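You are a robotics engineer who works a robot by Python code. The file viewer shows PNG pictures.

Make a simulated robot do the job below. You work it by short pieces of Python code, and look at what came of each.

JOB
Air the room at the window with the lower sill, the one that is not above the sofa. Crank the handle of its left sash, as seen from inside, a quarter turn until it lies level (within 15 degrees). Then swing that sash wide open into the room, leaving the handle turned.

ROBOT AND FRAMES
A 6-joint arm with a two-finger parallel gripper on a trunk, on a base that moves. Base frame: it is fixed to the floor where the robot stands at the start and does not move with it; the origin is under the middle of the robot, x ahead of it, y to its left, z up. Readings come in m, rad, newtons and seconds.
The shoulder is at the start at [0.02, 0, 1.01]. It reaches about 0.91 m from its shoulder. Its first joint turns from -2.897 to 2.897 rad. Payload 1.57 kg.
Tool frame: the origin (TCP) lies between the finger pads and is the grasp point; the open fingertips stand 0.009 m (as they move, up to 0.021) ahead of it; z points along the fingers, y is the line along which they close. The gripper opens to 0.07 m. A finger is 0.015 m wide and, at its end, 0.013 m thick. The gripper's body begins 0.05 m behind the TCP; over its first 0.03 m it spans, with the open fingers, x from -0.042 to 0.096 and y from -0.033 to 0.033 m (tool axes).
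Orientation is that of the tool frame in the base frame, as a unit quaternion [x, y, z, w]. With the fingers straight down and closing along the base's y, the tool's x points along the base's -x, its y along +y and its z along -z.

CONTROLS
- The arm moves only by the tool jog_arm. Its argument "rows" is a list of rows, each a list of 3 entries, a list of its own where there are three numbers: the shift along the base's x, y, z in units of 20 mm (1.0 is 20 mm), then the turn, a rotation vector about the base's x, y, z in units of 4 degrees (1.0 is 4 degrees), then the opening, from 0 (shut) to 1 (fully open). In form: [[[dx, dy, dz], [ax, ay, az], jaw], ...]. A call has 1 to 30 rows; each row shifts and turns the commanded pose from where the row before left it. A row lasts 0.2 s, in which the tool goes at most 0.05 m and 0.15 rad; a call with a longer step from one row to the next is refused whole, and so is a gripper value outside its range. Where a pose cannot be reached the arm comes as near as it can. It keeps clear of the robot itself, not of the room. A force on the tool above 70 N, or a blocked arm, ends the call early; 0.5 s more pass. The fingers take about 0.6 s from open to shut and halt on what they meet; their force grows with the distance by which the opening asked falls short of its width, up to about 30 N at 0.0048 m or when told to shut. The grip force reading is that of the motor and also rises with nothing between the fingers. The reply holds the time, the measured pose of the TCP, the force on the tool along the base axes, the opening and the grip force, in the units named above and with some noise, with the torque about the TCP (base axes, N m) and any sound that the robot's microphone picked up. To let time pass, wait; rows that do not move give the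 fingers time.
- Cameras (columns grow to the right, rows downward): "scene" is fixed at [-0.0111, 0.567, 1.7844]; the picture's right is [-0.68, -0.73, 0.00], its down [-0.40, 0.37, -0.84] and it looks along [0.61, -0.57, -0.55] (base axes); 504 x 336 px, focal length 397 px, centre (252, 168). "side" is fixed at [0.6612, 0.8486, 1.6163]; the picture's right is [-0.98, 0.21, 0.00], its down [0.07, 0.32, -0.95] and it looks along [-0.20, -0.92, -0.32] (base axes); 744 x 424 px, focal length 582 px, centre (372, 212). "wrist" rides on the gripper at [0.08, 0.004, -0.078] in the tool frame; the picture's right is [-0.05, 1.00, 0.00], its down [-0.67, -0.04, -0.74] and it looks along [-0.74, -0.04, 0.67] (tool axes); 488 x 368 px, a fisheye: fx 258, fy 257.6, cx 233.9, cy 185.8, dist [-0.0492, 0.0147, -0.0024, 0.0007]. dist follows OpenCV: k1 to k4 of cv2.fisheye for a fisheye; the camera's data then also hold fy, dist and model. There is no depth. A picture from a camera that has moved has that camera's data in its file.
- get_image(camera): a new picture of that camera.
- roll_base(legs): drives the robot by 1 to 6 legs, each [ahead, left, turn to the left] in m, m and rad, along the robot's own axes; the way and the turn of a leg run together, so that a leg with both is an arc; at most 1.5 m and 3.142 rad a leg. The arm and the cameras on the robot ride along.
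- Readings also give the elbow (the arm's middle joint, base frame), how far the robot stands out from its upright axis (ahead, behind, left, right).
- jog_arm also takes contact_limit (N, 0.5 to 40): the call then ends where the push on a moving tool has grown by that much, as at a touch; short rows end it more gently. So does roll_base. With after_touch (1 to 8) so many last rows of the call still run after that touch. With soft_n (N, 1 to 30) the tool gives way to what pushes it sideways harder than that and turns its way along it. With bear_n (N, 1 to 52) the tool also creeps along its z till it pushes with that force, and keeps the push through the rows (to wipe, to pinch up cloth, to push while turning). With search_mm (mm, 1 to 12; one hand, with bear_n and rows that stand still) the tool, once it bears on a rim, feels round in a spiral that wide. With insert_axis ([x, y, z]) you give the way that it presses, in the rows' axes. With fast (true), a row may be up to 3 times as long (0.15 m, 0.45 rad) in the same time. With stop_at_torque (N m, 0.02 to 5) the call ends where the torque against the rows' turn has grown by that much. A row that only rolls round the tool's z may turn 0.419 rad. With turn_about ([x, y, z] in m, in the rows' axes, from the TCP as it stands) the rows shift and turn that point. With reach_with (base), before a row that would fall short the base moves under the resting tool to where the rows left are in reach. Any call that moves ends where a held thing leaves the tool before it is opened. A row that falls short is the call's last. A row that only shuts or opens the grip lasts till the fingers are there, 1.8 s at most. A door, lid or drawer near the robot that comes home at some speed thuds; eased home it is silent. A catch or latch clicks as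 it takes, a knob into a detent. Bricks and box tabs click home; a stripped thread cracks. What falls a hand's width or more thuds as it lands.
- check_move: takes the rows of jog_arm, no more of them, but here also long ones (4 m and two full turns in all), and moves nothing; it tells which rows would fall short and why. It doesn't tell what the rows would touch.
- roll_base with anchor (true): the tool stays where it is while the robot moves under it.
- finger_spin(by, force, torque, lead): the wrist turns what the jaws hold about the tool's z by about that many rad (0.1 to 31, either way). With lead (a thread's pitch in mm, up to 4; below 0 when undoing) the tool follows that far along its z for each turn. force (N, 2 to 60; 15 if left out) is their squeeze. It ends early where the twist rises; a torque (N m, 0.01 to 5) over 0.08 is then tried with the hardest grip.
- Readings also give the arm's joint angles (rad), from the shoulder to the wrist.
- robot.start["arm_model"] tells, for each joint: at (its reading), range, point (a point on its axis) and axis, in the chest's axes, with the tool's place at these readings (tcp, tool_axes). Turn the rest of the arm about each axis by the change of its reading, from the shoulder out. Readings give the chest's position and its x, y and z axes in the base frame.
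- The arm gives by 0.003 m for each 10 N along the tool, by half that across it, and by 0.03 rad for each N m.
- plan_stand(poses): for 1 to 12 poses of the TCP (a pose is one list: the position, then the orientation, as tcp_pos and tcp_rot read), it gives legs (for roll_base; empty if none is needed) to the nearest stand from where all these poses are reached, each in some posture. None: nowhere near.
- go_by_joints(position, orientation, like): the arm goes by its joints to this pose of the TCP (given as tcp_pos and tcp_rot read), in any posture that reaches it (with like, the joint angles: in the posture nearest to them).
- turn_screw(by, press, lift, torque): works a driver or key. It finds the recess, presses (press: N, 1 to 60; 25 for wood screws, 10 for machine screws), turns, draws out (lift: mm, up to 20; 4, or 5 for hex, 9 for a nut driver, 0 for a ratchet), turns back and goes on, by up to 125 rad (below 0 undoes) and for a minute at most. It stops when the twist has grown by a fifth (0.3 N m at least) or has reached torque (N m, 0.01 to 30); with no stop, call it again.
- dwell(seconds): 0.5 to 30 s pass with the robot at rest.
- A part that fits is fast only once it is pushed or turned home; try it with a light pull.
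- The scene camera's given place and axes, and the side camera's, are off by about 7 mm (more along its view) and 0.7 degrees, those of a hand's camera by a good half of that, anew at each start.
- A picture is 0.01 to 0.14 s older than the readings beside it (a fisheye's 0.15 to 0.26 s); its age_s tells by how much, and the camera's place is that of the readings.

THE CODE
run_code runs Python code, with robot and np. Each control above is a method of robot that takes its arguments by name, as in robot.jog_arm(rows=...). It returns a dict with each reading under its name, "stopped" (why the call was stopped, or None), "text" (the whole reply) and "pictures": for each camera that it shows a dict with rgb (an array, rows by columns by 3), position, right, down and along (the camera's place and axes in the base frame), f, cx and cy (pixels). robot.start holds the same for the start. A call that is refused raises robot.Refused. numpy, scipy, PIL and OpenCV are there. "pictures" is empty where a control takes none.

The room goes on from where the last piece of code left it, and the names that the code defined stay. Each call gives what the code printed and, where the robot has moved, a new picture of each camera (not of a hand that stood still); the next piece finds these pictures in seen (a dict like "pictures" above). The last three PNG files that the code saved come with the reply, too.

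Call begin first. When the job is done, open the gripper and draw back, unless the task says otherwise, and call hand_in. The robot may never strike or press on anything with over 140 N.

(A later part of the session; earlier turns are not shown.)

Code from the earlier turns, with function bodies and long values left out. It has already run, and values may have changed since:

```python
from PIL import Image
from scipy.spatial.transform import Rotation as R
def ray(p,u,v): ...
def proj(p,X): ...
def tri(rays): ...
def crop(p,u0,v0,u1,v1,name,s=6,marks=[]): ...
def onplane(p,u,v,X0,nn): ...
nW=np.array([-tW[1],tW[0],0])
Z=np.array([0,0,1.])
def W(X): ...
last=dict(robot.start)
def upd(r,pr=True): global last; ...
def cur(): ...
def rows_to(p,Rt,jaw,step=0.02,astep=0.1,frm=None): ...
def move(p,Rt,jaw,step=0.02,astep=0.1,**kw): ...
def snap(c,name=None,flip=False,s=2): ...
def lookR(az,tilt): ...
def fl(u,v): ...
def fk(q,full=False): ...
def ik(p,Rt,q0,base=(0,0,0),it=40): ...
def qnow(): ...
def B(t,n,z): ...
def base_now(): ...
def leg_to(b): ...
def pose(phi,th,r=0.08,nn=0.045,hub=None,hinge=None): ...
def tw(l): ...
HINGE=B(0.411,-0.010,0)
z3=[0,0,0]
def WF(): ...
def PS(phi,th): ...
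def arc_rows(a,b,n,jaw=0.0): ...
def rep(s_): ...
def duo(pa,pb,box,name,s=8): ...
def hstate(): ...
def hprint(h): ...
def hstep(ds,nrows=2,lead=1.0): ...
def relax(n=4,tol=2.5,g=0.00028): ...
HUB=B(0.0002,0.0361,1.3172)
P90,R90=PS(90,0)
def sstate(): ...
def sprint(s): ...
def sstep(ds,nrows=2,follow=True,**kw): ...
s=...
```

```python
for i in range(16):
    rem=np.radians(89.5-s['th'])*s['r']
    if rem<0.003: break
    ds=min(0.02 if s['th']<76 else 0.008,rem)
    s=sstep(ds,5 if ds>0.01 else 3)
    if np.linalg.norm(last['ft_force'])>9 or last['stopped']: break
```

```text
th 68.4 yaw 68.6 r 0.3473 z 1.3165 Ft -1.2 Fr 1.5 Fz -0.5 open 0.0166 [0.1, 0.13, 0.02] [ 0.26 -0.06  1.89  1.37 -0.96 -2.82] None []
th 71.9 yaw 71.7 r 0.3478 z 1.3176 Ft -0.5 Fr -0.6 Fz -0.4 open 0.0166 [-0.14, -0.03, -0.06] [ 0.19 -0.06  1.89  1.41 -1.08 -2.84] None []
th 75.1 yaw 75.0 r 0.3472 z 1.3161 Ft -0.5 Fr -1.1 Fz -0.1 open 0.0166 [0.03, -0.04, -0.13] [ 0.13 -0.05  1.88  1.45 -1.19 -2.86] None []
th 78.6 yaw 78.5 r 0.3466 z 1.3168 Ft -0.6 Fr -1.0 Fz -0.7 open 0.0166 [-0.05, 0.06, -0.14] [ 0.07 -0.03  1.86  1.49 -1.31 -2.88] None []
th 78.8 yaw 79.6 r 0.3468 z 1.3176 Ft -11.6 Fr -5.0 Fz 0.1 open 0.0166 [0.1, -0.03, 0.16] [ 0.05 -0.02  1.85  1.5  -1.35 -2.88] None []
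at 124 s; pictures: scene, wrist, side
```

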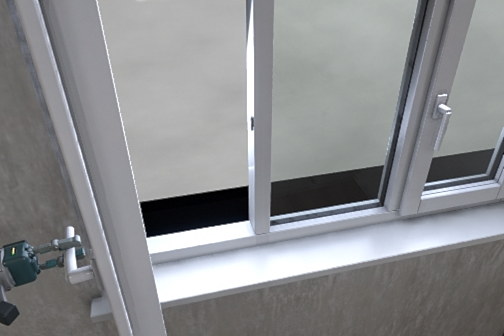

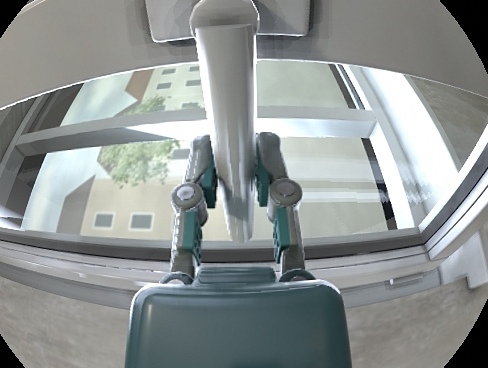

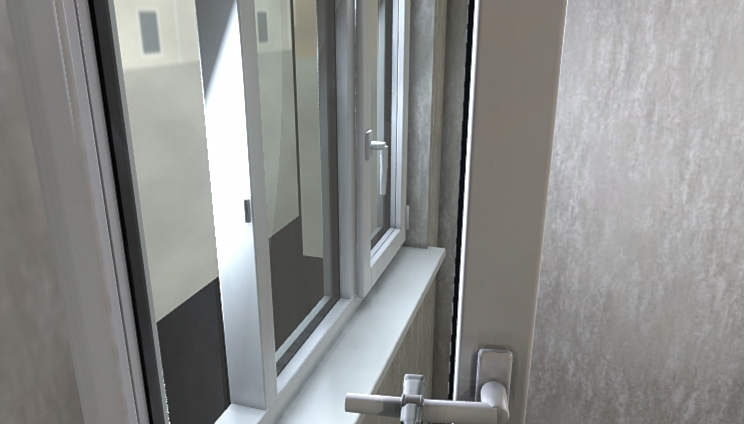

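```python
relax(n=5,tol=2.2,g=0.00035); s=sstate(); sprint(s)
upd(robot.jog_arm(rows=[[z3,z3,0.5]]*2+[[z3,z3,1.0]]*4),False); s=sstate(); sprint(s)
p,Rt=cur(); zt=Rt.apply([0,0,1])
tgt=p-0.09*zt
print(robot.check_move(rows=rows_to(tgt,Rt,1.0))['text'])
move(tgt,Rt,1.0,step=0.008)
upd(robot.dwell(seconds=1.0),False)
A=snap('wrist','a.png'); As=snap('scene'); Ad=snap('side')
```

```text
relax (array([-5.3,  0.7,  0.4]), array([ 0.19, -0.08,  0.1 ])) [0.3891 0.3361 1.3176]
relax (array([-1.1,  0.3,  0.3]), array([-0.05,  0.11,  0.04])) [0.3891 0.336  1.3176]
th 78.8 yaw 79.7 r 0.3467 z 1.3176 Ft -1.1 Fr 0.4 Fz 0.3 open 0.0166 [-0.12, 0.01, 0.04] [ 0.06 -0.02  1.85  1.5  -1.34 -2.88] None []
th 78.6 yaw 79.7 r 0.3457 z 1.3168 Ft -0.4 Fr 0.8 Fz -0.5 open 0.0693 [0.0, 0.0, 0.0] [ 0.06 -0.01  1.85  1.49 -1.34 -2.87] None []
every row is in reach
{'clock': 131.8, 'tcp_pos': [0.5798, 0.5552, 1.3154], 'tcp_rot': [-0.115, -0.692, 0.703, 0.12], 'ft_force': [0.1, -0.6, 0.5], 'torque': [-0.02, 0.0, 0.02], 'opening': 0.0693, 'grasp_force': 0.1, 'joint angles': [-0.175, -0.045, 0.0, 1.888, 1.555, -1.569, -2.873], 'robot x, y, heading': [0.2675, 0.8735, -0.513], 'stopped': None}
at 133 s; pictures: scene, wrist, side, a.png
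```

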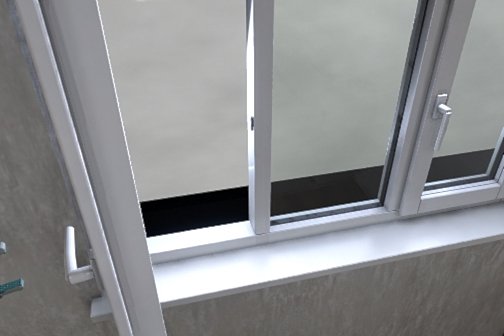

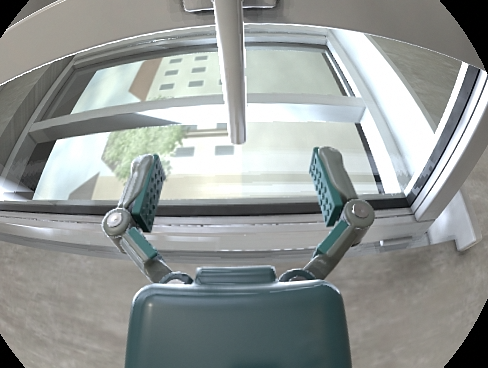

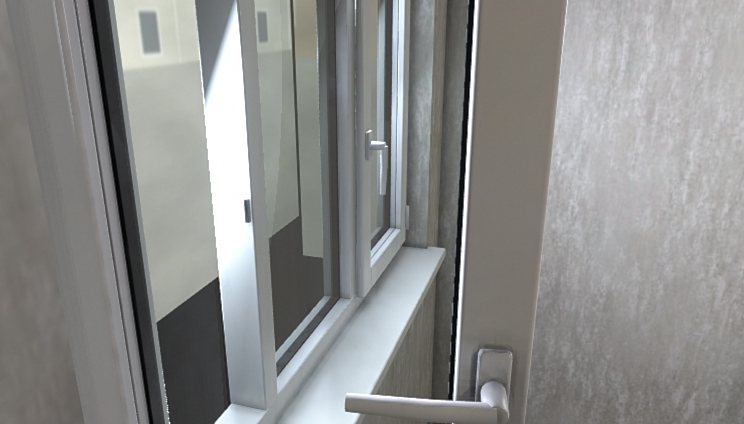

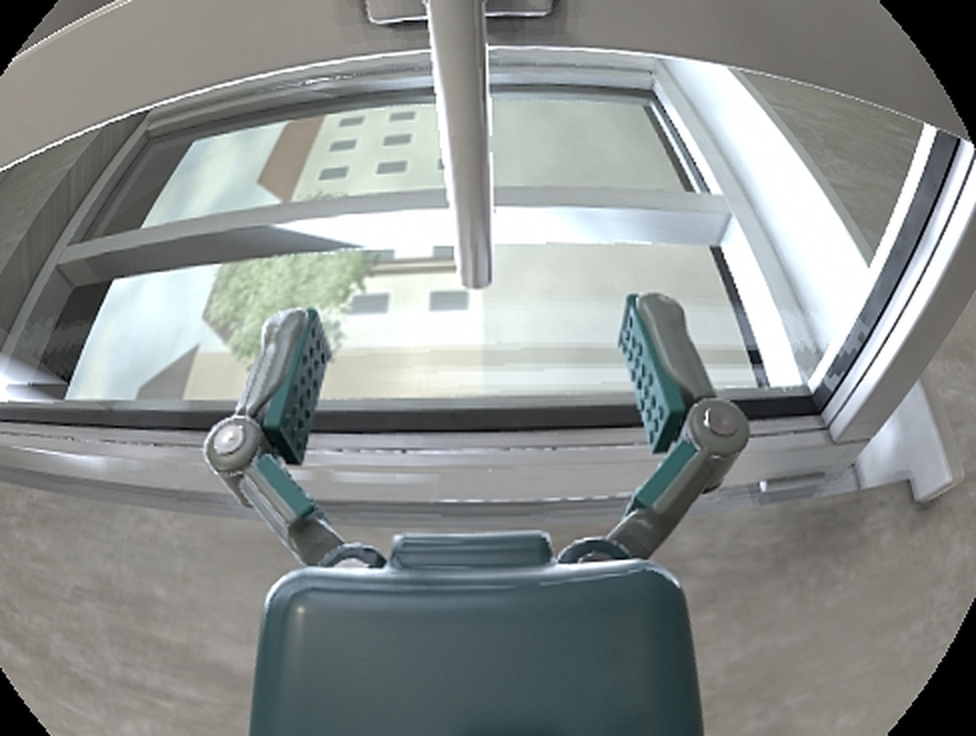

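```python
r=upd(robot.roll_base(legs=[[-0.08,0.2,0.0],[-0.2,0.08,0.0]]),False); print(r['stopped'],W([*base_now()[:2],0]),W(last['tcp_pos']))
upd(robot.dwell(seconds=8),False)
Bw=snap('wrist'); Bs=snap('scene'); Bd=snap('side')
Image.fromarray(Bw['rgb']).rotate(-90,expand=True).resize((368*3,488*3),Image.LANCZOS).save('a.png')
duo(Ad,Bd,(330,330,560,424),'b.png',3)
crop(Bs,45,210,125,300,'c.png',8)
# lever's level from the side camera: ends of the lever laid on the vertical plane of the swung lever
Rs=R.from_rotvec(-Z*np.radians(78.7)); hubS=HINGE+Rs.apply(HUB-HINGE); nS=Rs.apply(nW)
a=onplane(Bd,346,402.5,hubS,nS); b_=onplane(Bd,497,412.5,hubS,nS)
print(W(a),W(b_),'lever tilt deg',np.degrees(np.arctan2(a[2]-b_[2],np.linalg.norm((a-b_)[:2]))))
```

```text
None [0.8759 1.0649 0.    ] [0.7577 0.6334 1.3143]
[0.399  0.2856 1.3148] [0.3752 0.4046 1.3149] lever tilt deg -0.05607879482666482
at 144 s; pictures: scene, wrist, side, a.png, b.png, c.png
```

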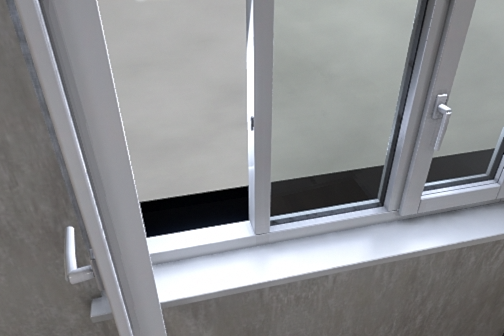

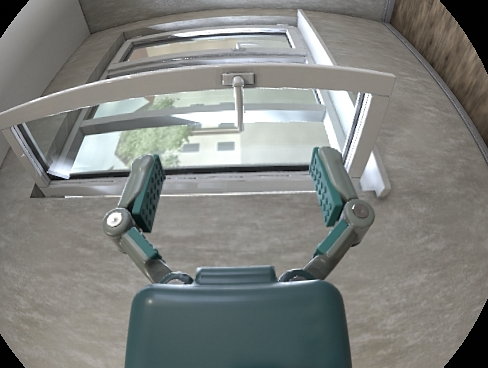

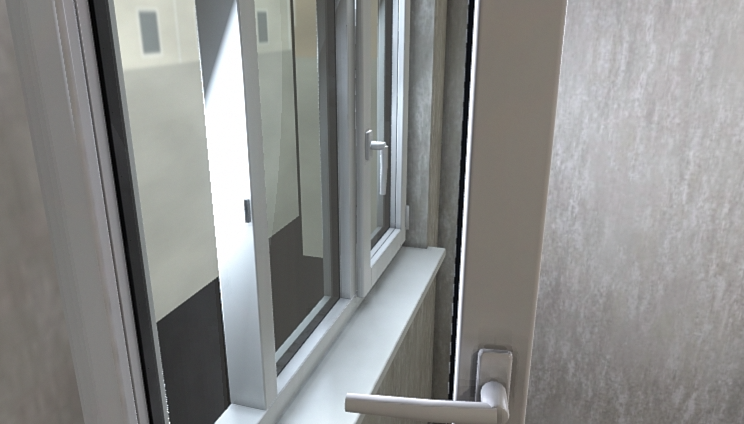

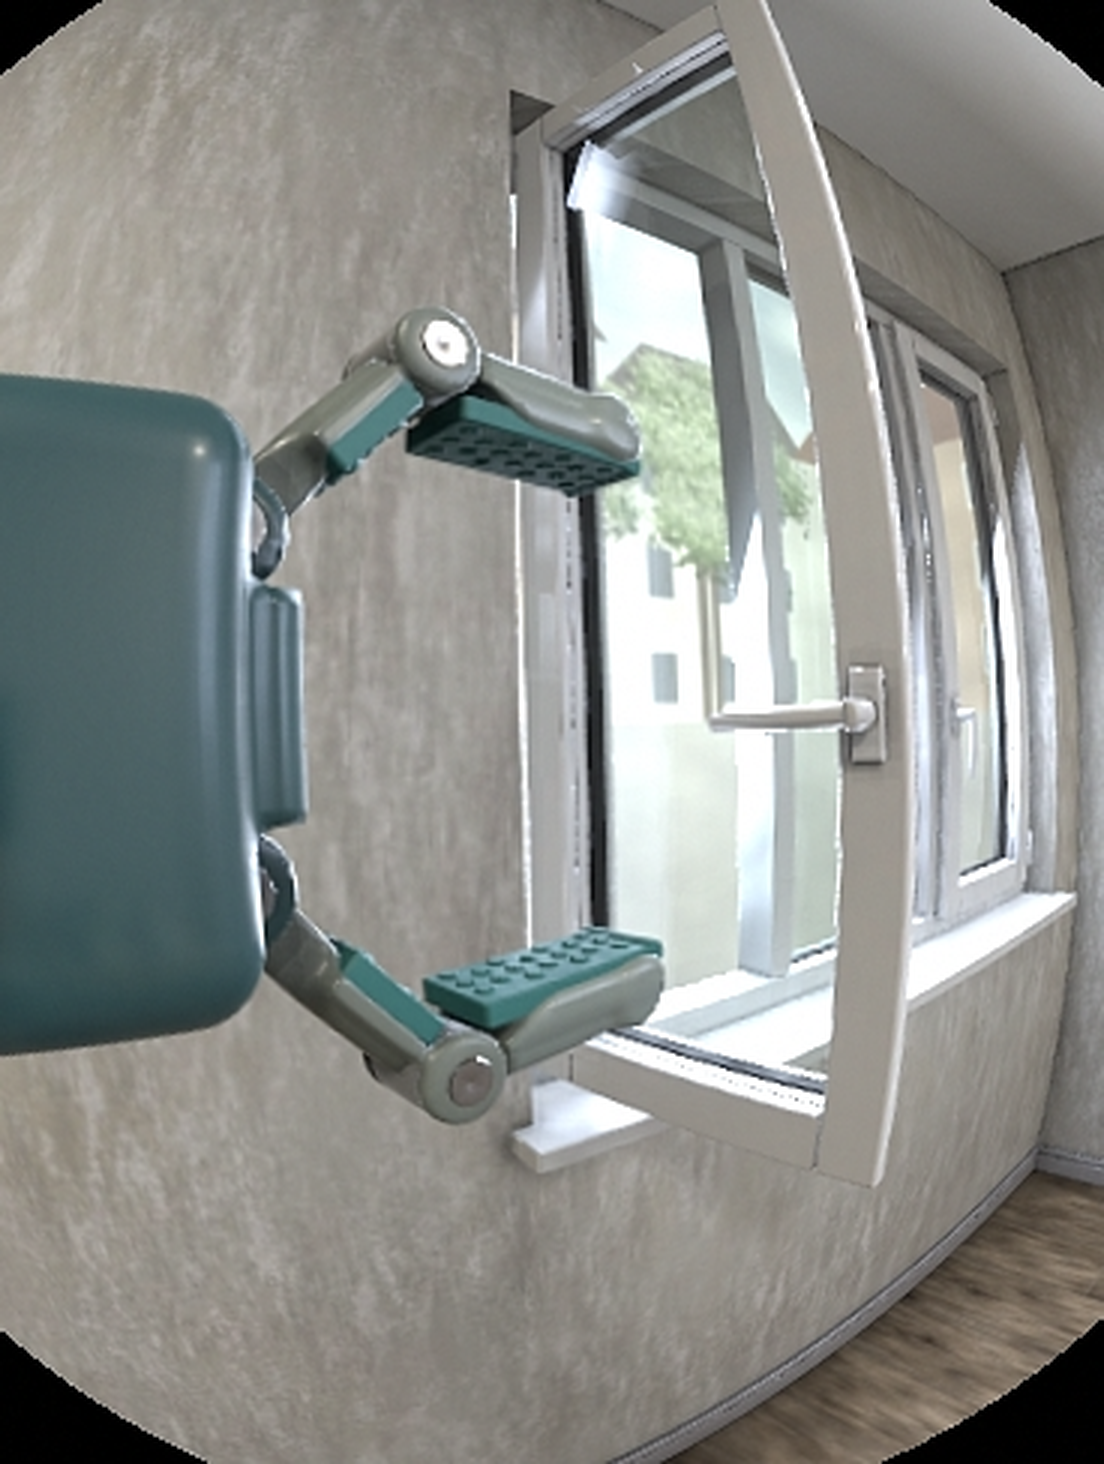

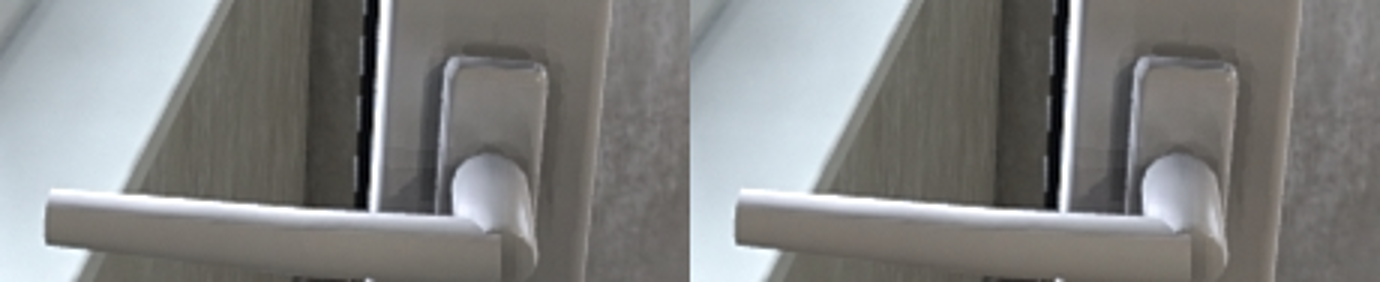

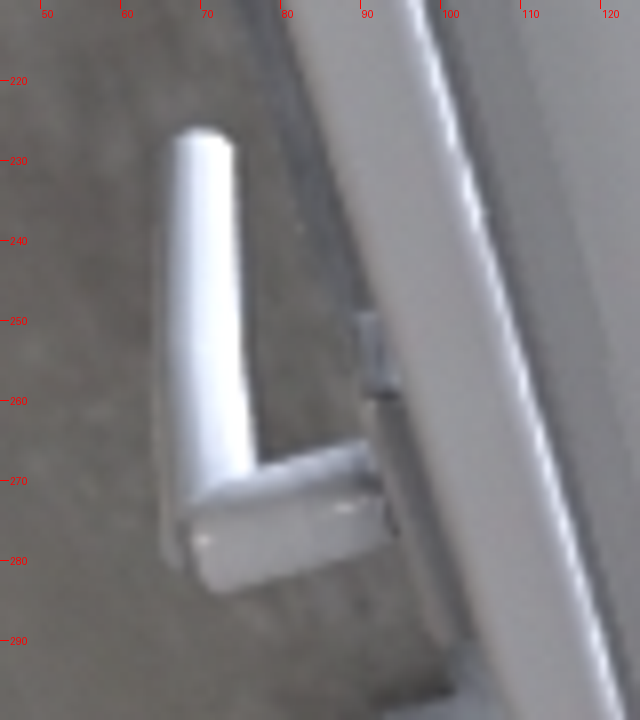

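Request:
hand_in()

```text
Handed in.
```

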